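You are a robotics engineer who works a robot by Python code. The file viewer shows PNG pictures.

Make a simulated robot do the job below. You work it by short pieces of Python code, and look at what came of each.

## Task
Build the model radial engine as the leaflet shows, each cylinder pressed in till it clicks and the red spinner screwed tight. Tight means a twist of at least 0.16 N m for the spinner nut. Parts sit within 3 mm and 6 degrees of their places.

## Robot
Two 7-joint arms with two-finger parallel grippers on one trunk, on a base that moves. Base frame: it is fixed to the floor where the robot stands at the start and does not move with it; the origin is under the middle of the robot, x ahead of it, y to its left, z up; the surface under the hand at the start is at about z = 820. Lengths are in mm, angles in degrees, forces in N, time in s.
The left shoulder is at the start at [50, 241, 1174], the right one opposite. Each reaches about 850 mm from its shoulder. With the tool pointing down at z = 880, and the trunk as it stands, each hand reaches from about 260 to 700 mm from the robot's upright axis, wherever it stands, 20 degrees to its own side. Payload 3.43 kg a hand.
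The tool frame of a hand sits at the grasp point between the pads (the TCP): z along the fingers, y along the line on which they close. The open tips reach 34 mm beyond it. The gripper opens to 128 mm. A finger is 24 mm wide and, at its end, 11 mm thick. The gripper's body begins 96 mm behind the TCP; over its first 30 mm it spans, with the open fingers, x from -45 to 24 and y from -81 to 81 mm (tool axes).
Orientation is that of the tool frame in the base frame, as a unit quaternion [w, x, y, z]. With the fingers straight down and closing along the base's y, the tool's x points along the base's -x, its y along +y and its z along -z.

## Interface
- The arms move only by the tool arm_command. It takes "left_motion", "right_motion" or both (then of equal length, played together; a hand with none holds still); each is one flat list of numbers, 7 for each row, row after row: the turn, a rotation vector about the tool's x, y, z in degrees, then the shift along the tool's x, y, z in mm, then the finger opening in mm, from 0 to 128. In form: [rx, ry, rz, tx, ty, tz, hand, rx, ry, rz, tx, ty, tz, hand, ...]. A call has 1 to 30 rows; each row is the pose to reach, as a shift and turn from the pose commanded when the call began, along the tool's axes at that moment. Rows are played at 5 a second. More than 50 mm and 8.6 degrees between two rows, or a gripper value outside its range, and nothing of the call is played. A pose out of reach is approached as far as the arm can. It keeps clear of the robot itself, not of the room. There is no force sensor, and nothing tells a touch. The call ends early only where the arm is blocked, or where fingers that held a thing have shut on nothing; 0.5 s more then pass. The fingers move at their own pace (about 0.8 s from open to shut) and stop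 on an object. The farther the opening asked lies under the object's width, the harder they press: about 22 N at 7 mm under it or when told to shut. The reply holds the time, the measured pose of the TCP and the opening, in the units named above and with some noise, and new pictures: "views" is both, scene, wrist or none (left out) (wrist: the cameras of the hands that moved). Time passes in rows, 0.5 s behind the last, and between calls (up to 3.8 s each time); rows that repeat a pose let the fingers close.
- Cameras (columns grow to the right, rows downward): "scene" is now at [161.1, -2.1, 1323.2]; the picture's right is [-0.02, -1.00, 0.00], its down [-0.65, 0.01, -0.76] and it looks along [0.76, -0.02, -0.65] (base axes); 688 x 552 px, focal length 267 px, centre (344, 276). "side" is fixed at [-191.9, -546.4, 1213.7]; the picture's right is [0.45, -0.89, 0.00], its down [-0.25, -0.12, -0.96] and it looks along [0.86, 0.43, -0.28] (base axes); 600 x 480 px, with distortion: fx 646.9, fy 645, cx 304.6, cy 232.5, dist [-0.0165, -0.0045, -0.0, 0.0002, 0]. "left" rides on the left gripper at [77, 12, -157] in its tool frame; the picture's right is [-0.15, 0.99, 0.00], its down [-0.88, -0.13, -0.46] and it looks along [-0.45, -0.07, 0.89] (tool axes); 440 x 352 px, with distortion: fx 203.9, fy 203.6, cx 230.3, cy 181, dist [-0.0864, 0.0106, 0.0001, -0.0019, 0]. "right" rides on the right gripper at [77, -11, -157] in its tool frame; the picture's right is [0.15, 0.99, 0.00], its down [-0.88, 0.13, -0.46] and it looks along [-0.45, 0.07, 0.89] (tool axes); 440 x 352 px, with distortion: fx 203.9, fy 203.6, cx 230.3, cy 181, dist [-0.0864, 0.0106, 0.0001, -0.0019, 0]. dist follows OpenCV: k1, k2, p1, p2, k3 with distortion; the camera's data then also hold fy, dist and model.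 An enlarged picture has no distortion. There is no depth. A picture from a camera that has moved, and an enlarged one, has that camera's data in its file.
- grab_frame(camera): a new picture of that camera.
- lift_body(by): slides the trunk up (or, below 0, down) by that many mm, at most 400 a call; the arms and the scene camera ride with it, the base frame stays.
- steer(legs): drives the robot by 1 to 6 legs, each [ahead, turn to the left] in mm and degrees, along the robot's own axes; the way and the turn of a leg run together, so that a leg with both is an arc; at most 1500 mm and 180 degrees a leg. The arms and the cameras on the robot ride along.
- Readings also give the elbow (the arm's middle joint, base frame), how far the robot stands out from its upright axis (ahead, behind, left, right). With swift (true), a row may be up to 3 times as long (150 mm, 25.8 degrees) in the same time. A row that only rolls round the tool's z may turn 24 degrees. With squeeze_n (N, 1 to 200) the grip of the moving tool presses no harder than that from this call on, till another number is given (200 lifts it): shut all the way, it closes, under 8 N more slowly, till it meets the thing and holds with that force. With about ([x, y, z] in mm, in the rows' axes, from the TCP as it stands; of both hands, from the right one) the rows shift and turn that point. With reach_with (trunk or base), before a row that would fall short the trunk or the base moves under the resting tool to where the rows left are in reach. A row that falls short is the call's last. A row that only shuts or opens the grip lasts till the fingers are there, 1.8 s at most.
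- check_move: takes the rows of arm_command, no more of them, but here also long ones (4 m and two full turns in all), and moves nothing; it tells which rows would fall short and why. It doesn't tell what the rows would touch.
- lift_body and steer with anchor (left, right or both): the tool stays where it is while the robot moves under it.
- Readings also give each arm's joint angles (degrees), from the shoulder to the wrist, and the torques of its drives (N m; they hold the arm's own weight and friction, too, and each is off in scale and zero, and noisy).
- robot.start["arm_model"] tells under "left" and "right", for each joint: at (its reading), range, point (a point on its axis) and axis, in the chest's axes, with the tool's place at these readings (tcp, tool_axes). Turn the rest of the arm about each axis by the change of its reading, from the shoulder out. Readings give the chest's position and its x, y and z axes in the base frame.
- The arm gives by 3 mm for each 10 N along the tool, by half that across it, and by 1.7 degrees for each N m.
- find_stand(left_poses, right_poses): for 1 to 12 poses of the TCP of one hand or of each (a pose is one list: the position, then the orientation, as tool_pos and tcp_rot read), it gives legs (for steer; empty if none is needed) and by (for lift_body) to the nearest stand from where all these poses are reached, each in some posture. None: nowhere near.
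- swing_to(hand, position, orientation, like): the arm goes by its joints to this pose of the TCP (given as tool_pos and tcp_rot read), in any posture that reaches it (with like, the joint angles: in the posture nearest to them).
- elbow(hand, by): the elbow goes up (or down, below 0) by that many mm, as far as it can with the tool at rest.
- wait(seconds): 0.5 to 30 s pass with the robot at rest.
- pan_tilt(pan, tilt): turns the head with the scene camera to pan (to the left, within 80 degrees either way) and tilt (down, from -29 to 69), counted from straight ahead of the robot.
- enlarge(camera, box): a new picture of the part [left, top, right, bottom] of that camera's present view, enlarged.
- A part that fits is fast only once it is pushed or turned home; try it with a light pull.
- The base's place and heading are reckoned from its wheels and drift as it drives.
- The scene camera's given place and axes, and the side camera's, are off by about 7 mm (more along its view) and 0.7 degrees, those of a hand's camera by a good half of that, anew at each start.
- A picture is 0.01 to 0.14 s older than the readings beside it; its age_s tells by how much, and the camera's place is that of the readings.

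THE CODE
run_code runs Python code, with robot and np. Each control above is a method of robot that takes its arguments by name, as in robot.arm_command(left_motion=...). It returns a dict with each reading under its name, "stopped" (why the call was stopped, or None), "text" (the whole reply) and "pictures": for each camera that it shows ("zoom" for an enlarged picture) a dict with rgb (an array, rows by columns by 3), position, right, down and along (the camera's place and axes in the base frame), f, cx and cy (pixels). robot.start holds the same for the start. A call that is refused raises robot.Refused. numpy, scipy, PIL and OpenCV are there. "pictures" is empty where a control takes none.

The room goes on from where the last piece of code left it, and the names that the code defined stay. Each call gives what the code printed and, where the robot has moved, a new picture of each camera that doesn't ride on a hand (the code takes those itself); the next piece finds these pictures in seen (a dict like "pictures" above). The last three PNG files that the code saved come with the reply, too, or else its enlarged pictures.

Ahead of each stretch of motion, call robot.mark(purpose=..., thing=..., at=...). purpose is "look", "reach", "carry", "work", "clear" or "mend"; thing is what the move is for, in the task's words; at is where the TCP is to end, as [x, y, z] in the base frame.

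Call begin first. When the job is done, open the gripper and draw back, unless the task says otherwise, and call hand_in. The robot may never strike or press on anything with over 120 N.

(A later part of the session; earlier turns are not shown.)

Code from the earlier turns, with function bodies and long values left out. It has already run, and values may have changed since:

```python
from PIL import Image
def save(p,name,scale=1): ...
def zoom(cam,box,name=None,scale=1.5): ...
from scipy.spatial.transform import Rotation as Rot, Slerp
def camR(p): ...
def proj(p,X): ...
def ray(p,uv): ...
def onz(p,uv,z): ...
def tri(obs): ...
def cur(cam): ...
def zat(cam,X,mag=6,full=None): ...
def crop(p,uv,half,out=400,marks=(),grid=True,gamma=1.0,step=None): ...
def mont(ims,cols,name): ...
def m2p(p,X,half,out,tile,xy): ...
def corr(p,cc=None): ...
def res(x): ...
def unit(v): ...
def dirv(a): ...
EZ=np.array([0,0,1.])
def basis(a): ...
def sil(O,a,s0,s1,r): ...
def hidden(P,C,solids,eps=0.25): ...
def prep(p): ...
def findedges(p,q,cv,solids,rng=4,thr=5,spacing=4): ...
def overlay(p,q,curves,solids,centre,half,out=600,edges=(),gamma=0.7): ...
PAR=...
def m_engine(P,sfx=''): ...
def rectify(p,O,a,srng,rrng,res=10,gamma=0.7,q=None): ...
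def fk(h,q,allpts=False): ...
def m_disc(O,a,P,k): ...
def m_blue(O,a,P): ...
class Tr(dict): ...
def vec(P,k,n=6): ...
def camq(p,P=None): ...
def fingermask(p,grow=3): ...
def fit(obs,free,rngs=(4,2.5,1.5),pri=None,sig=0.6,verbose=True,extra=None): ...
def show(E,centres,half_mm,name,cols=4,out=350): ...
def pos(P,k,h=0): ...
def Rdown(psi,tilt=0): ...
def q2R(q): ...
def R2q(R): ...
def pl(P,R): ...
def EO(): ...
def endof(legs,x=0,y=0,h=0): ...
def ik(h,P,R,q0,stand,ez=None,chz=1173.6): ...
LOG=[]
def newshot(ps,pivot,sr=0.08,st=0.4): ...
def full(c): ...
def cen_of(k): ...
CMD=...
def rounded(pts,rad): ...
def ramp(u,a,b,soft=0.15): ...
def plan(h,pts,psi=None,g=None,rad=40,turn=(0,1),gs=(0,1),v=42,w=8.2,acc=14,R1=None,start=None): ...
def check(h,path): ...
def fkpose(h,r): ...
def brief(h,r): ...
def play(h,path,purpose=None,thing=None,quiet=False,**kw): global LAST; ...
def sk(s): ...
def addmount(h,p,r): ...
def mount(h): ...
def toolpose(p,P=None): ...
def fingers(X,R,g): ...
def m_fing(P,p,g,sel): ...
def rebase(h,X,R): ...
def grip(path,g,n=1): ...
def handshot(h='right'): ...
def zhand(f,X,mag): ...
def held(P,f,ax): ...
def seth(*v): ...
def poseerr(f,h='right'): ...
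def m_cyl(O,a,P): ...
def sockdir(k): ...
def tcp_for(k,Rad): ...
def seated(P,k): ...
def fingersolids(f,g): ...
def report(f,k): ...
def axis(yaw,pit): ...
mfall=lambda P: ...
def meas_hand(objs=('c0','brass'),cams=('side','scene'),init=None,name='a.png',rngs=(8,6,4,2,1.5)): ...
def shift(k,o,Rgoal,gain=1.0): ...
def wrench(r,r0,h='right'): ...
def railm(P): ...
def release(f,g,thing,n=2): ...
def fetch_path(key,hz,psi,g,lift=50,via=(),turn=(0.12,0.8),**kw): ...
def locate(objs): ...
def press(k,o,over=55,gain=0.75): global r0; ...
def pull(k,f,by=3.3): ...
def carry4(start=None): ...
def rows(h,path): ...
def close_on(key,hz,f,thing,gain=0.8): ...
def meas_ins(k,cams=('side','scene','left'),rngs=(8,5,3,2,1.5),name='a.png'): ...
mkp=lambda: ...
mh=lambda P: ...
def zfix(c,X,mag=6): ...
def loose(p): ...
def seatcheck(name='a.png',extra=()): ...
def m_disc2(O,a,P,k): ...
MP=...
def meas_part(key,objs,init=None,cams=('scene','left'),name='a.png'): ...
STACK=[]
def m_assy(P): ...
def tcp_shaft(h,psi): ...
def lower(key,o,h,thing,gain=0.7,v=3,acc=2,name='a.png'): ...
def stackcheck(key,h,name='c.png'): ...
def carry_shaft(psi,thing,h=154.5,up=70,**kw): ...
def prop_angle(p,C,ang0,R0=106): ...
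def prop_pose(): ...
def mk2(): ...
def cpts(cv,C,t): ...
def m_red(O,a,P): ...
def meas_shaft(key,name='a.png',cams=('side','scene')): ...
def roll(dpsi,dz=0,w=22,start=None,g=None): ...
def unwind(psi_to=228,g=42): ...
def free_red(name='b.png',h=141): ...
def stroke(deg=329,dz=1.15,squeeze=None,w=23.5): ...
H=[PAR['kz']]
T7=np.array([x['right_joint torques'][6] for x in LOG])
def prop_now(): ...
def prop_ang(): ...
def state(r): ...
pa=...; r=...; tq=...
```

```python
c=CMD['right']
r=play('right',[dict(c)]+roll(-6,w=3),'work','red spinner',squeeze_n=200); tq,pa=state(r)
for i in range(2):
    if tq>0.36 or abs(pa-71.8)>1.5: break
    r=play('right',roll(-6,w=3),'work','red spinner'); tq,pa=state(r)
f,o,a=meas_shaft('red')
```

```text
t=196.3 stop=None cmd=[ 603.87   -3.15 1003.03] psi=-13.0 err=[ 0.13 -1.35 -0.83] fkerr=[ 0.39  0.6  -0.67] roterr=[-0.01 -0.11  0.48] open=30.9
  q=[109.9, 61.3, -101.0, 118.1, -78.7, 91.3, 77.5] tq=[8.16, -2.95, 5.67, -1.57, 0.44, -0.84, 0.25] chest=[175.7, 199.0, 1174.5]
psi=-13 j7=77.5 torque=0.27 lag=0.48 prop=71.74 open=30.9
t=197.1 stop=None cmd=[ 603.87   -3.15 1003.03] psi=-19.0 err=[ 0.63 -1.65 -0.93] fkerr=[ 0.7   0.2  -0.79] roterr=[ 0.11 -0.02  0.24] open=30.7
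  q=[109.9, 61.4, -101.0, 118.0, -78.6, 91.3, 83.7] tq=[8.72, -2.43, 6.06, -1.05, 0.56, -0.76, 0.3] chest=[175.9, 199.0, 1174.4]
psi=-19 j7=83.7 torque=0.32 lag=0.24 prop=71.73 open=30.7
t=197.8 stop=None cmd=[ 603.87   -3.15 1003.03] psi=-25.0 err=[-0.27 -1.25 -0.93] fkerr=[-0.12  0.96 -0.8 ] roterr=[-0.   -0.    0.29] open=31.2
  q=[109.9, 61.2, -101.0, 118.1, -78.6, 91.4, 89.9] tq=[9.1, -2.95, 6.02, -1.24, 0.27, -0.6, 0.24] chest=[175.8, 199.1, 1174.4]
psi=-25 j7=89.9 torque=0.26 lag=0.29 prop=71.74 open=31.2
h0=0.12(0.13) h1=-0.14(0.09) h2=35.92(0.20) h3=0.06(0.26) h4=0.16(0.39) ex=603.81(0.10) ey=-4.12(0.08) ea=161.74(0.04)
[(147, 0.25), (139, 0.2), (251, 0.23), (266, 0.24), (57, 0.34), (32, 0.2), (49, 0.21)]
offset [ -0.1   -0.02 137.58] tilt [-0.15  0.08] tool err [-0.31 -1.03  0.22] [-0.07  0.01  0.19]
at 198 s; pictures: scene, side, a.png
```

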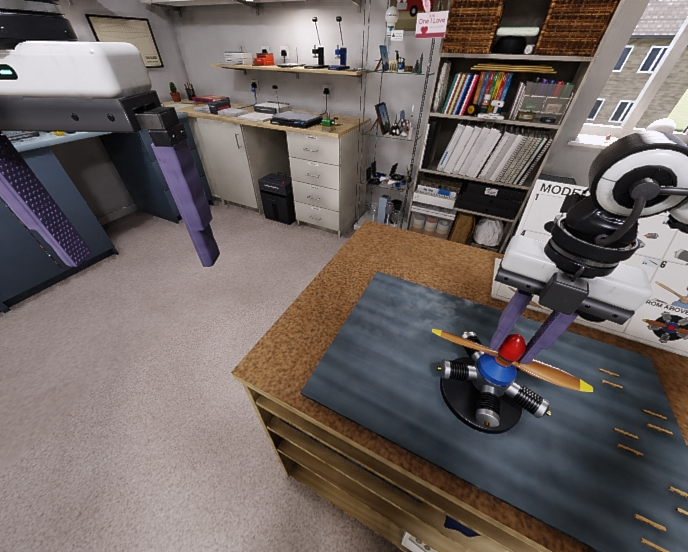

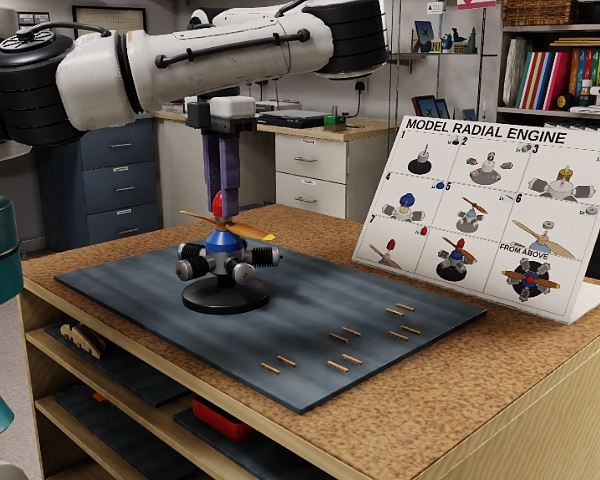

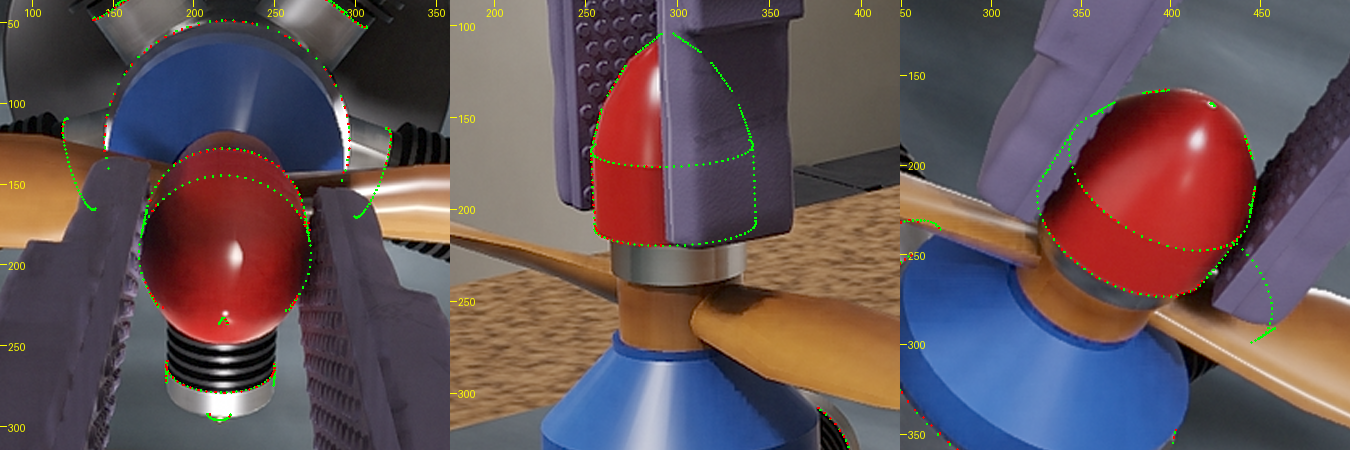

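```python
c=CMD['right']
r=play('right',[{**c,'g':52}],'clear','red spinner')
f=free_red('a.png',137.6)
```

```text
t=198.3 stop=None cmd=[ 603.87   -3.15 1003.03] psi=-25.0 err=[ 0.33  2.25 -1.33] fkerr=[ 0.88  2.36 -1.11] roterr=[-0.   -0.    0.18] open=52.0
  q=[109.8, 61.0, -101.0, 117.9, -78.6, 91.3, 90.0] tq=[8.43, -2.14, 6.1, -2.0, -0.01, 0.15, -0.02] chest=[176.0, 199.6, 1174.4]
ex=603.81(0.11) ey=-4.12(0.08) ea=161.74(0.04) kx=0.03(0.13) ky=-0.04(0.11) kz=137.57(0.11) ka=-0.33(0.44) kb=0.24(0.32)
[(251, 0.22), (267, 0.24), (142, 0.24), (30, 0.24), (89, 0.29), (54, 0.26)]
tool err [0.74 0.6  0.5 ] [-0.07  0.06  0.14]
at 198 s; pictures: scene, side, a.png
```

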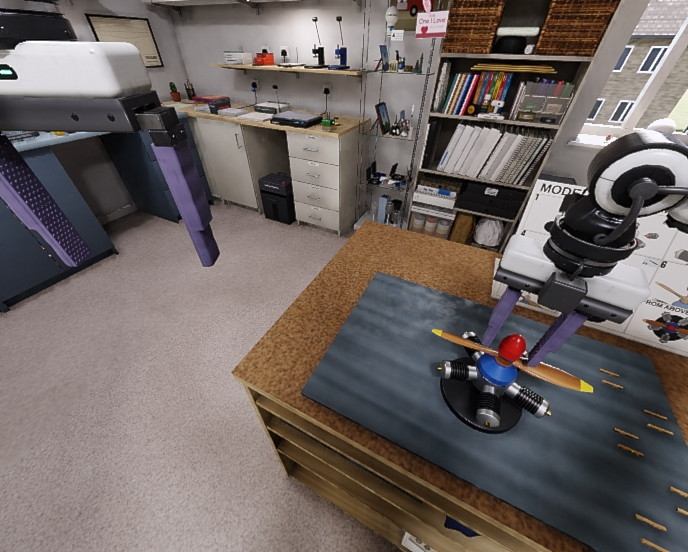

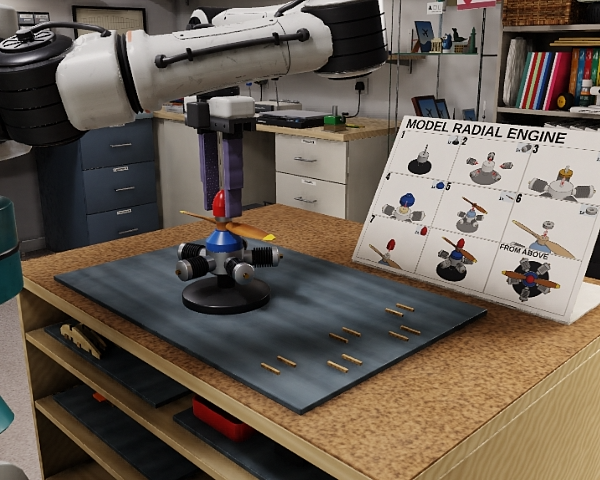

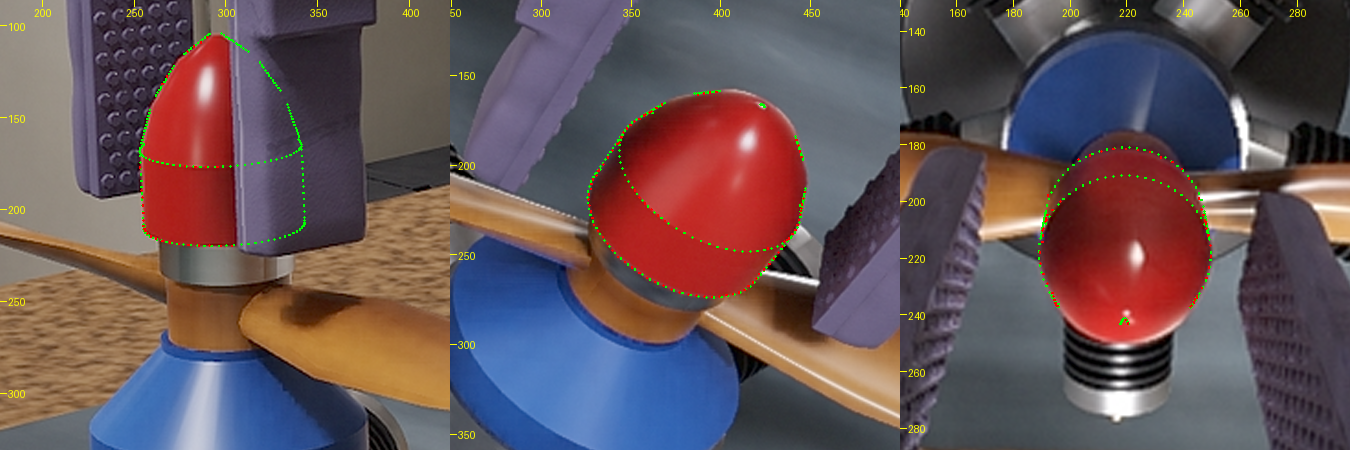

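```python
c=CMD['right']
path=plan('right',[c['P']+[0,0,85],[535,-170,1115]],g=128,rad=35,gs=(0.2,0.9),v=36,acc=9)
t=check('right',path); print(len(path),t); assert t.startswith('every')
r=play('right',path,'clear','red spinner')
S0=list(STACK)
for key,h in(('blue',85),('prop',115),('washer',129),('red',137.6)):
    PAR.update(kx=0.,ky=0.,kz=float(h),ka=0.,kb=0.)
    mk_=lambda P:MP[key](np.array([P['ex']+P['kx'],P['ey']+P['ky'],P['mz']+P['kz']]),unit([np.radians(P['ka']),np.radians(P['kb']),1]),P)
    oth=sum([MP[k2](EO()+EZ*h2,EZ,PAR)[1] for k2,h2 in S0+[('red',137.6)] if k2!=key],[])
    px=[zfix('side',EO()+EZ*126,4.2),zfix('scene',EO()+EZ*110,4.3)]; ob=[(p,m_assy,m_red(EO()+EZ*137.6,EZ,PAR)[1]) for p in px]; fr=sum([loose(p) for p in px],[]); fit(ob,fr,(8,5,3),verbose=False)
    if key!='prop': print(key,end=': '); fit(ob+[(p,mk_,oth) for p in px],fr+['ex','ey','ea','kx','ky','kz','ka','kb'],(4,2.5,1.5))
prop_now(); seatcheck('b.png')
mont([Image.fromarray((255*(zfix(c,EO()+EZ*85,m)['rgb']/255.)**.75).astype(np.uint8)).resize((800,640)) for c,m in(('side',3.3),('scene',3.3))],2,'a.png')
```

```text
12 right hand would fall short: row 11, 12 (row 11: joint 1, 6 at its end (1 is at the shoulder); short by 8.0 mm and 0.0 degrees; another posture of the arm reaches the last pose; with reach_with the robot looks for a place from which the rows are in reach)
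Traceback (most recent call last):
  File "code89", line 4, in <module>
    t=check('right',path); print(len(path),t); assert t.startswith('every')
                                                      ~~~~~~~~~~~~^^^^^^^^^
AssertionError
at 198 s; pictures: scene, side
```

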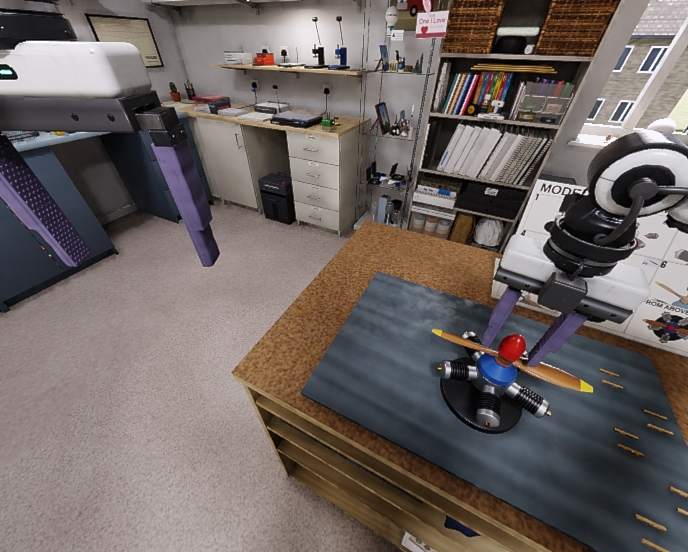

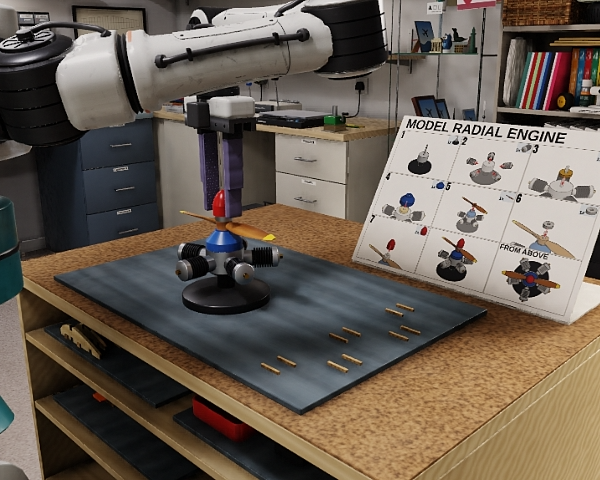

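```python
c=CMD['right']
path=plan('right',[c['P']+[0,0,82],[600,-190,1088]],g=128,rad=32,gs=(0.2,0.9),v=36,acc=9)
t=check('right',path); print(len(path),t); assert t.startswith('every')
r=play('right',path,'clear','red spinner')
S0=list(STACK)
for key,h in(('blue',85),('washer',129),('red',137.6)):
    PAR.update(kx=0.,ky=0.,kz=float(h),ka=0.,kb=0.)
    mk_=lambda P:MP[key](np.array([P['ex']+P['kx'],P['ey']+P['ky'],P['mz']+P['kz']]),unit([np.radians(P['ka']),np.radians(P['kb']),1]),P)
    oth=sum([MP[k2](EO()+EZ*h2,EZ,PAR)[1] for k2,h2 in S0+[('red',137.6)] if k2!=key],[])
    px=[zfix('side',EO()+EZ*126,4.2),zfix('scene',EO()+EZ*110,4.3)]; ob=[(p,m_assy,m_red(EO()+EZ*137.6,EZ,PAR)[1]) for p in px]; fr=sum([loose(p) for p in px],[]); fit(ob,fr,(8,5,3),verbose=False)
    print(key,end=': '); fit(ob+[(p,mk_,oth) for p in px],fr+['ex','ey','ea','kx','ky','kz','ka','kb'],(4,2.5,1.5))
prop_now(); seatcheck('b.png')
mont([Image.fromarray((255*(zfix(c,EO()+EZ*85,m)['rgb']/255.)**.75).astype(np.uint8)).resize((800,640)) for c,m in(('side',3.3),('scene',3.3))],2,'b.png')
```

```text
12 every row is in reach
t=201.0 stop=None cmd=[ 600. -190. 1088.] psi=-25.0 err=[ 2.5 -0.9 -1.3] fkerr=[ 0.61 -2.02 -1.89] roterr=[ 0.22 -0.05  0.18] open=127.4
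  q=[119.2, 83.0, -93.9, 105.1, -79.3, 113.1, 58.1] tq=[5.81, -5.73, 5.41, -1.37, -0.13, -0.06, 0.03] chest=[175.1, 197.6, 1173.8]
blue: ex=603.79(0.11) ey=-4.13(0.08) ea=161.74(0.04) kx=-0.40(0.13) ky=0.43(0.11) kz=85.00(0.13) ka=0.19(0.34) kb=0.04(0.25)
[(252, 0.2), (267, 0.24), (73, 0.17), (117, 0.14)]
washer: ex=603.78(0.11) ey=-4.13(0.08) ea=161.74(0.04) kx=-0.07(0.20) ky=-0.47(0.21) kz=129.01(0.21) ka=-0.34(0.89) kb=-0.35(0.87)
[(252, 0.22), (267, 0.24), (32, 0.11), (28, 0.19)]
red: ex=603.80(0.11) ey=-4.12(0.08) ea=161.74(0.04) kx=0.10(0.13) ky=-0.11(0.10) kz=137.48(0.09) ka=-0.22(0.43) kb=0.31(0.31)
[(252, 0.22), (268, 0.24), (81, 0.18), (86, 0.24)]
[('side', [(71.05, 113.2, 66), (71.77, 105.3, 376)]), ('scene', [(73.04, 106.8, 330), (71.74, 107.3, 757)])]
R0=60.19(0.10) Y0=-0.01(0.18) T0=0.11(0.12) R1=60.13(0.10) Y1=-0.07(0.22) T1=0.06(0.14) R2=60.18(0.10) Y2=-0.13(0.41) T2=0.08(0.19) R3=60.04(0.13) Y3=-0.02(0.32) T3=-0.01(0.32) R4=60.13(0.11) Y4=0.00(0.26) T4=0.06(0.21) ex=603.80(0.16) ey=-4.13(0.13) ea=161.77(0.10)
[(90, 0.27), (119, 0.24), (69, 0.27), (52, 0.23), (63, 0.2), (27, 0.02), (53, 0.02), (54, 0.24), (31, 0.25), (54, 0.23), (6, 0.24), (16, 0.02), (13, 0.05), (27, 0.21), (29, 0.21), (31, 0.17), (30, 0.19), (33, 0.21)]
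at 201 s; pictures: scene, side, b.png
```

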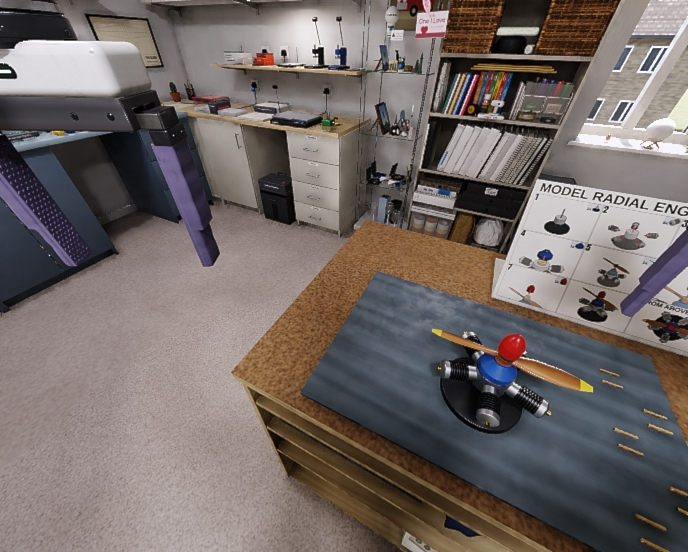

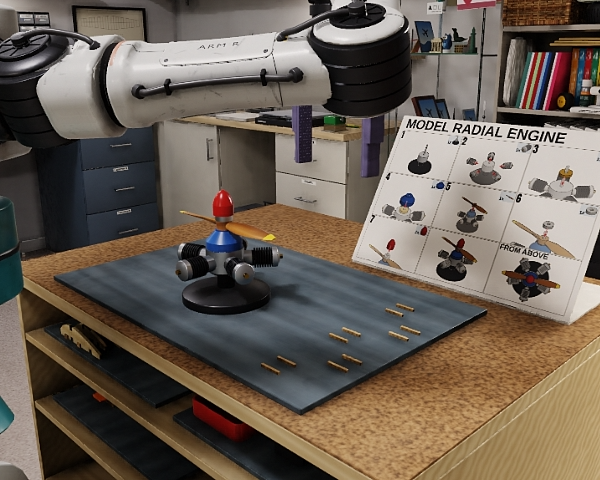

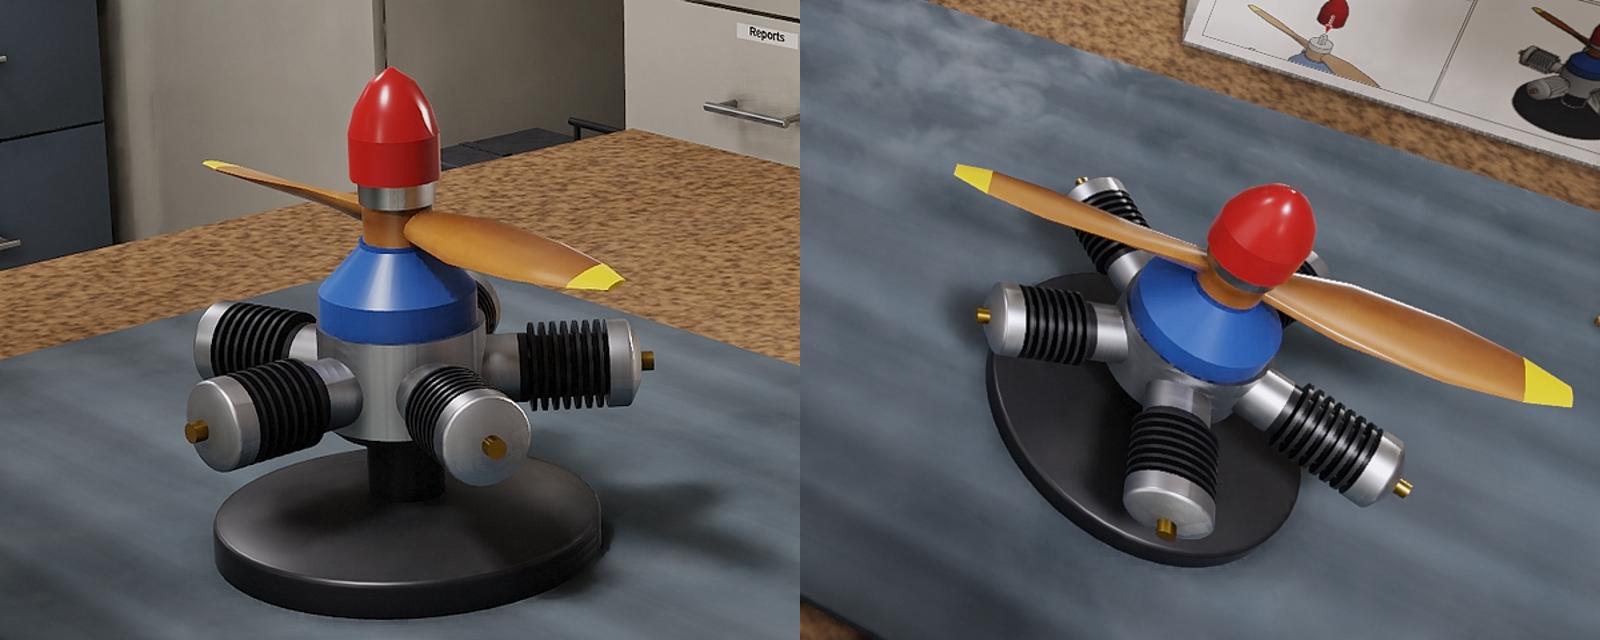

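Request:
hand_in()

```text
Handed in.
```

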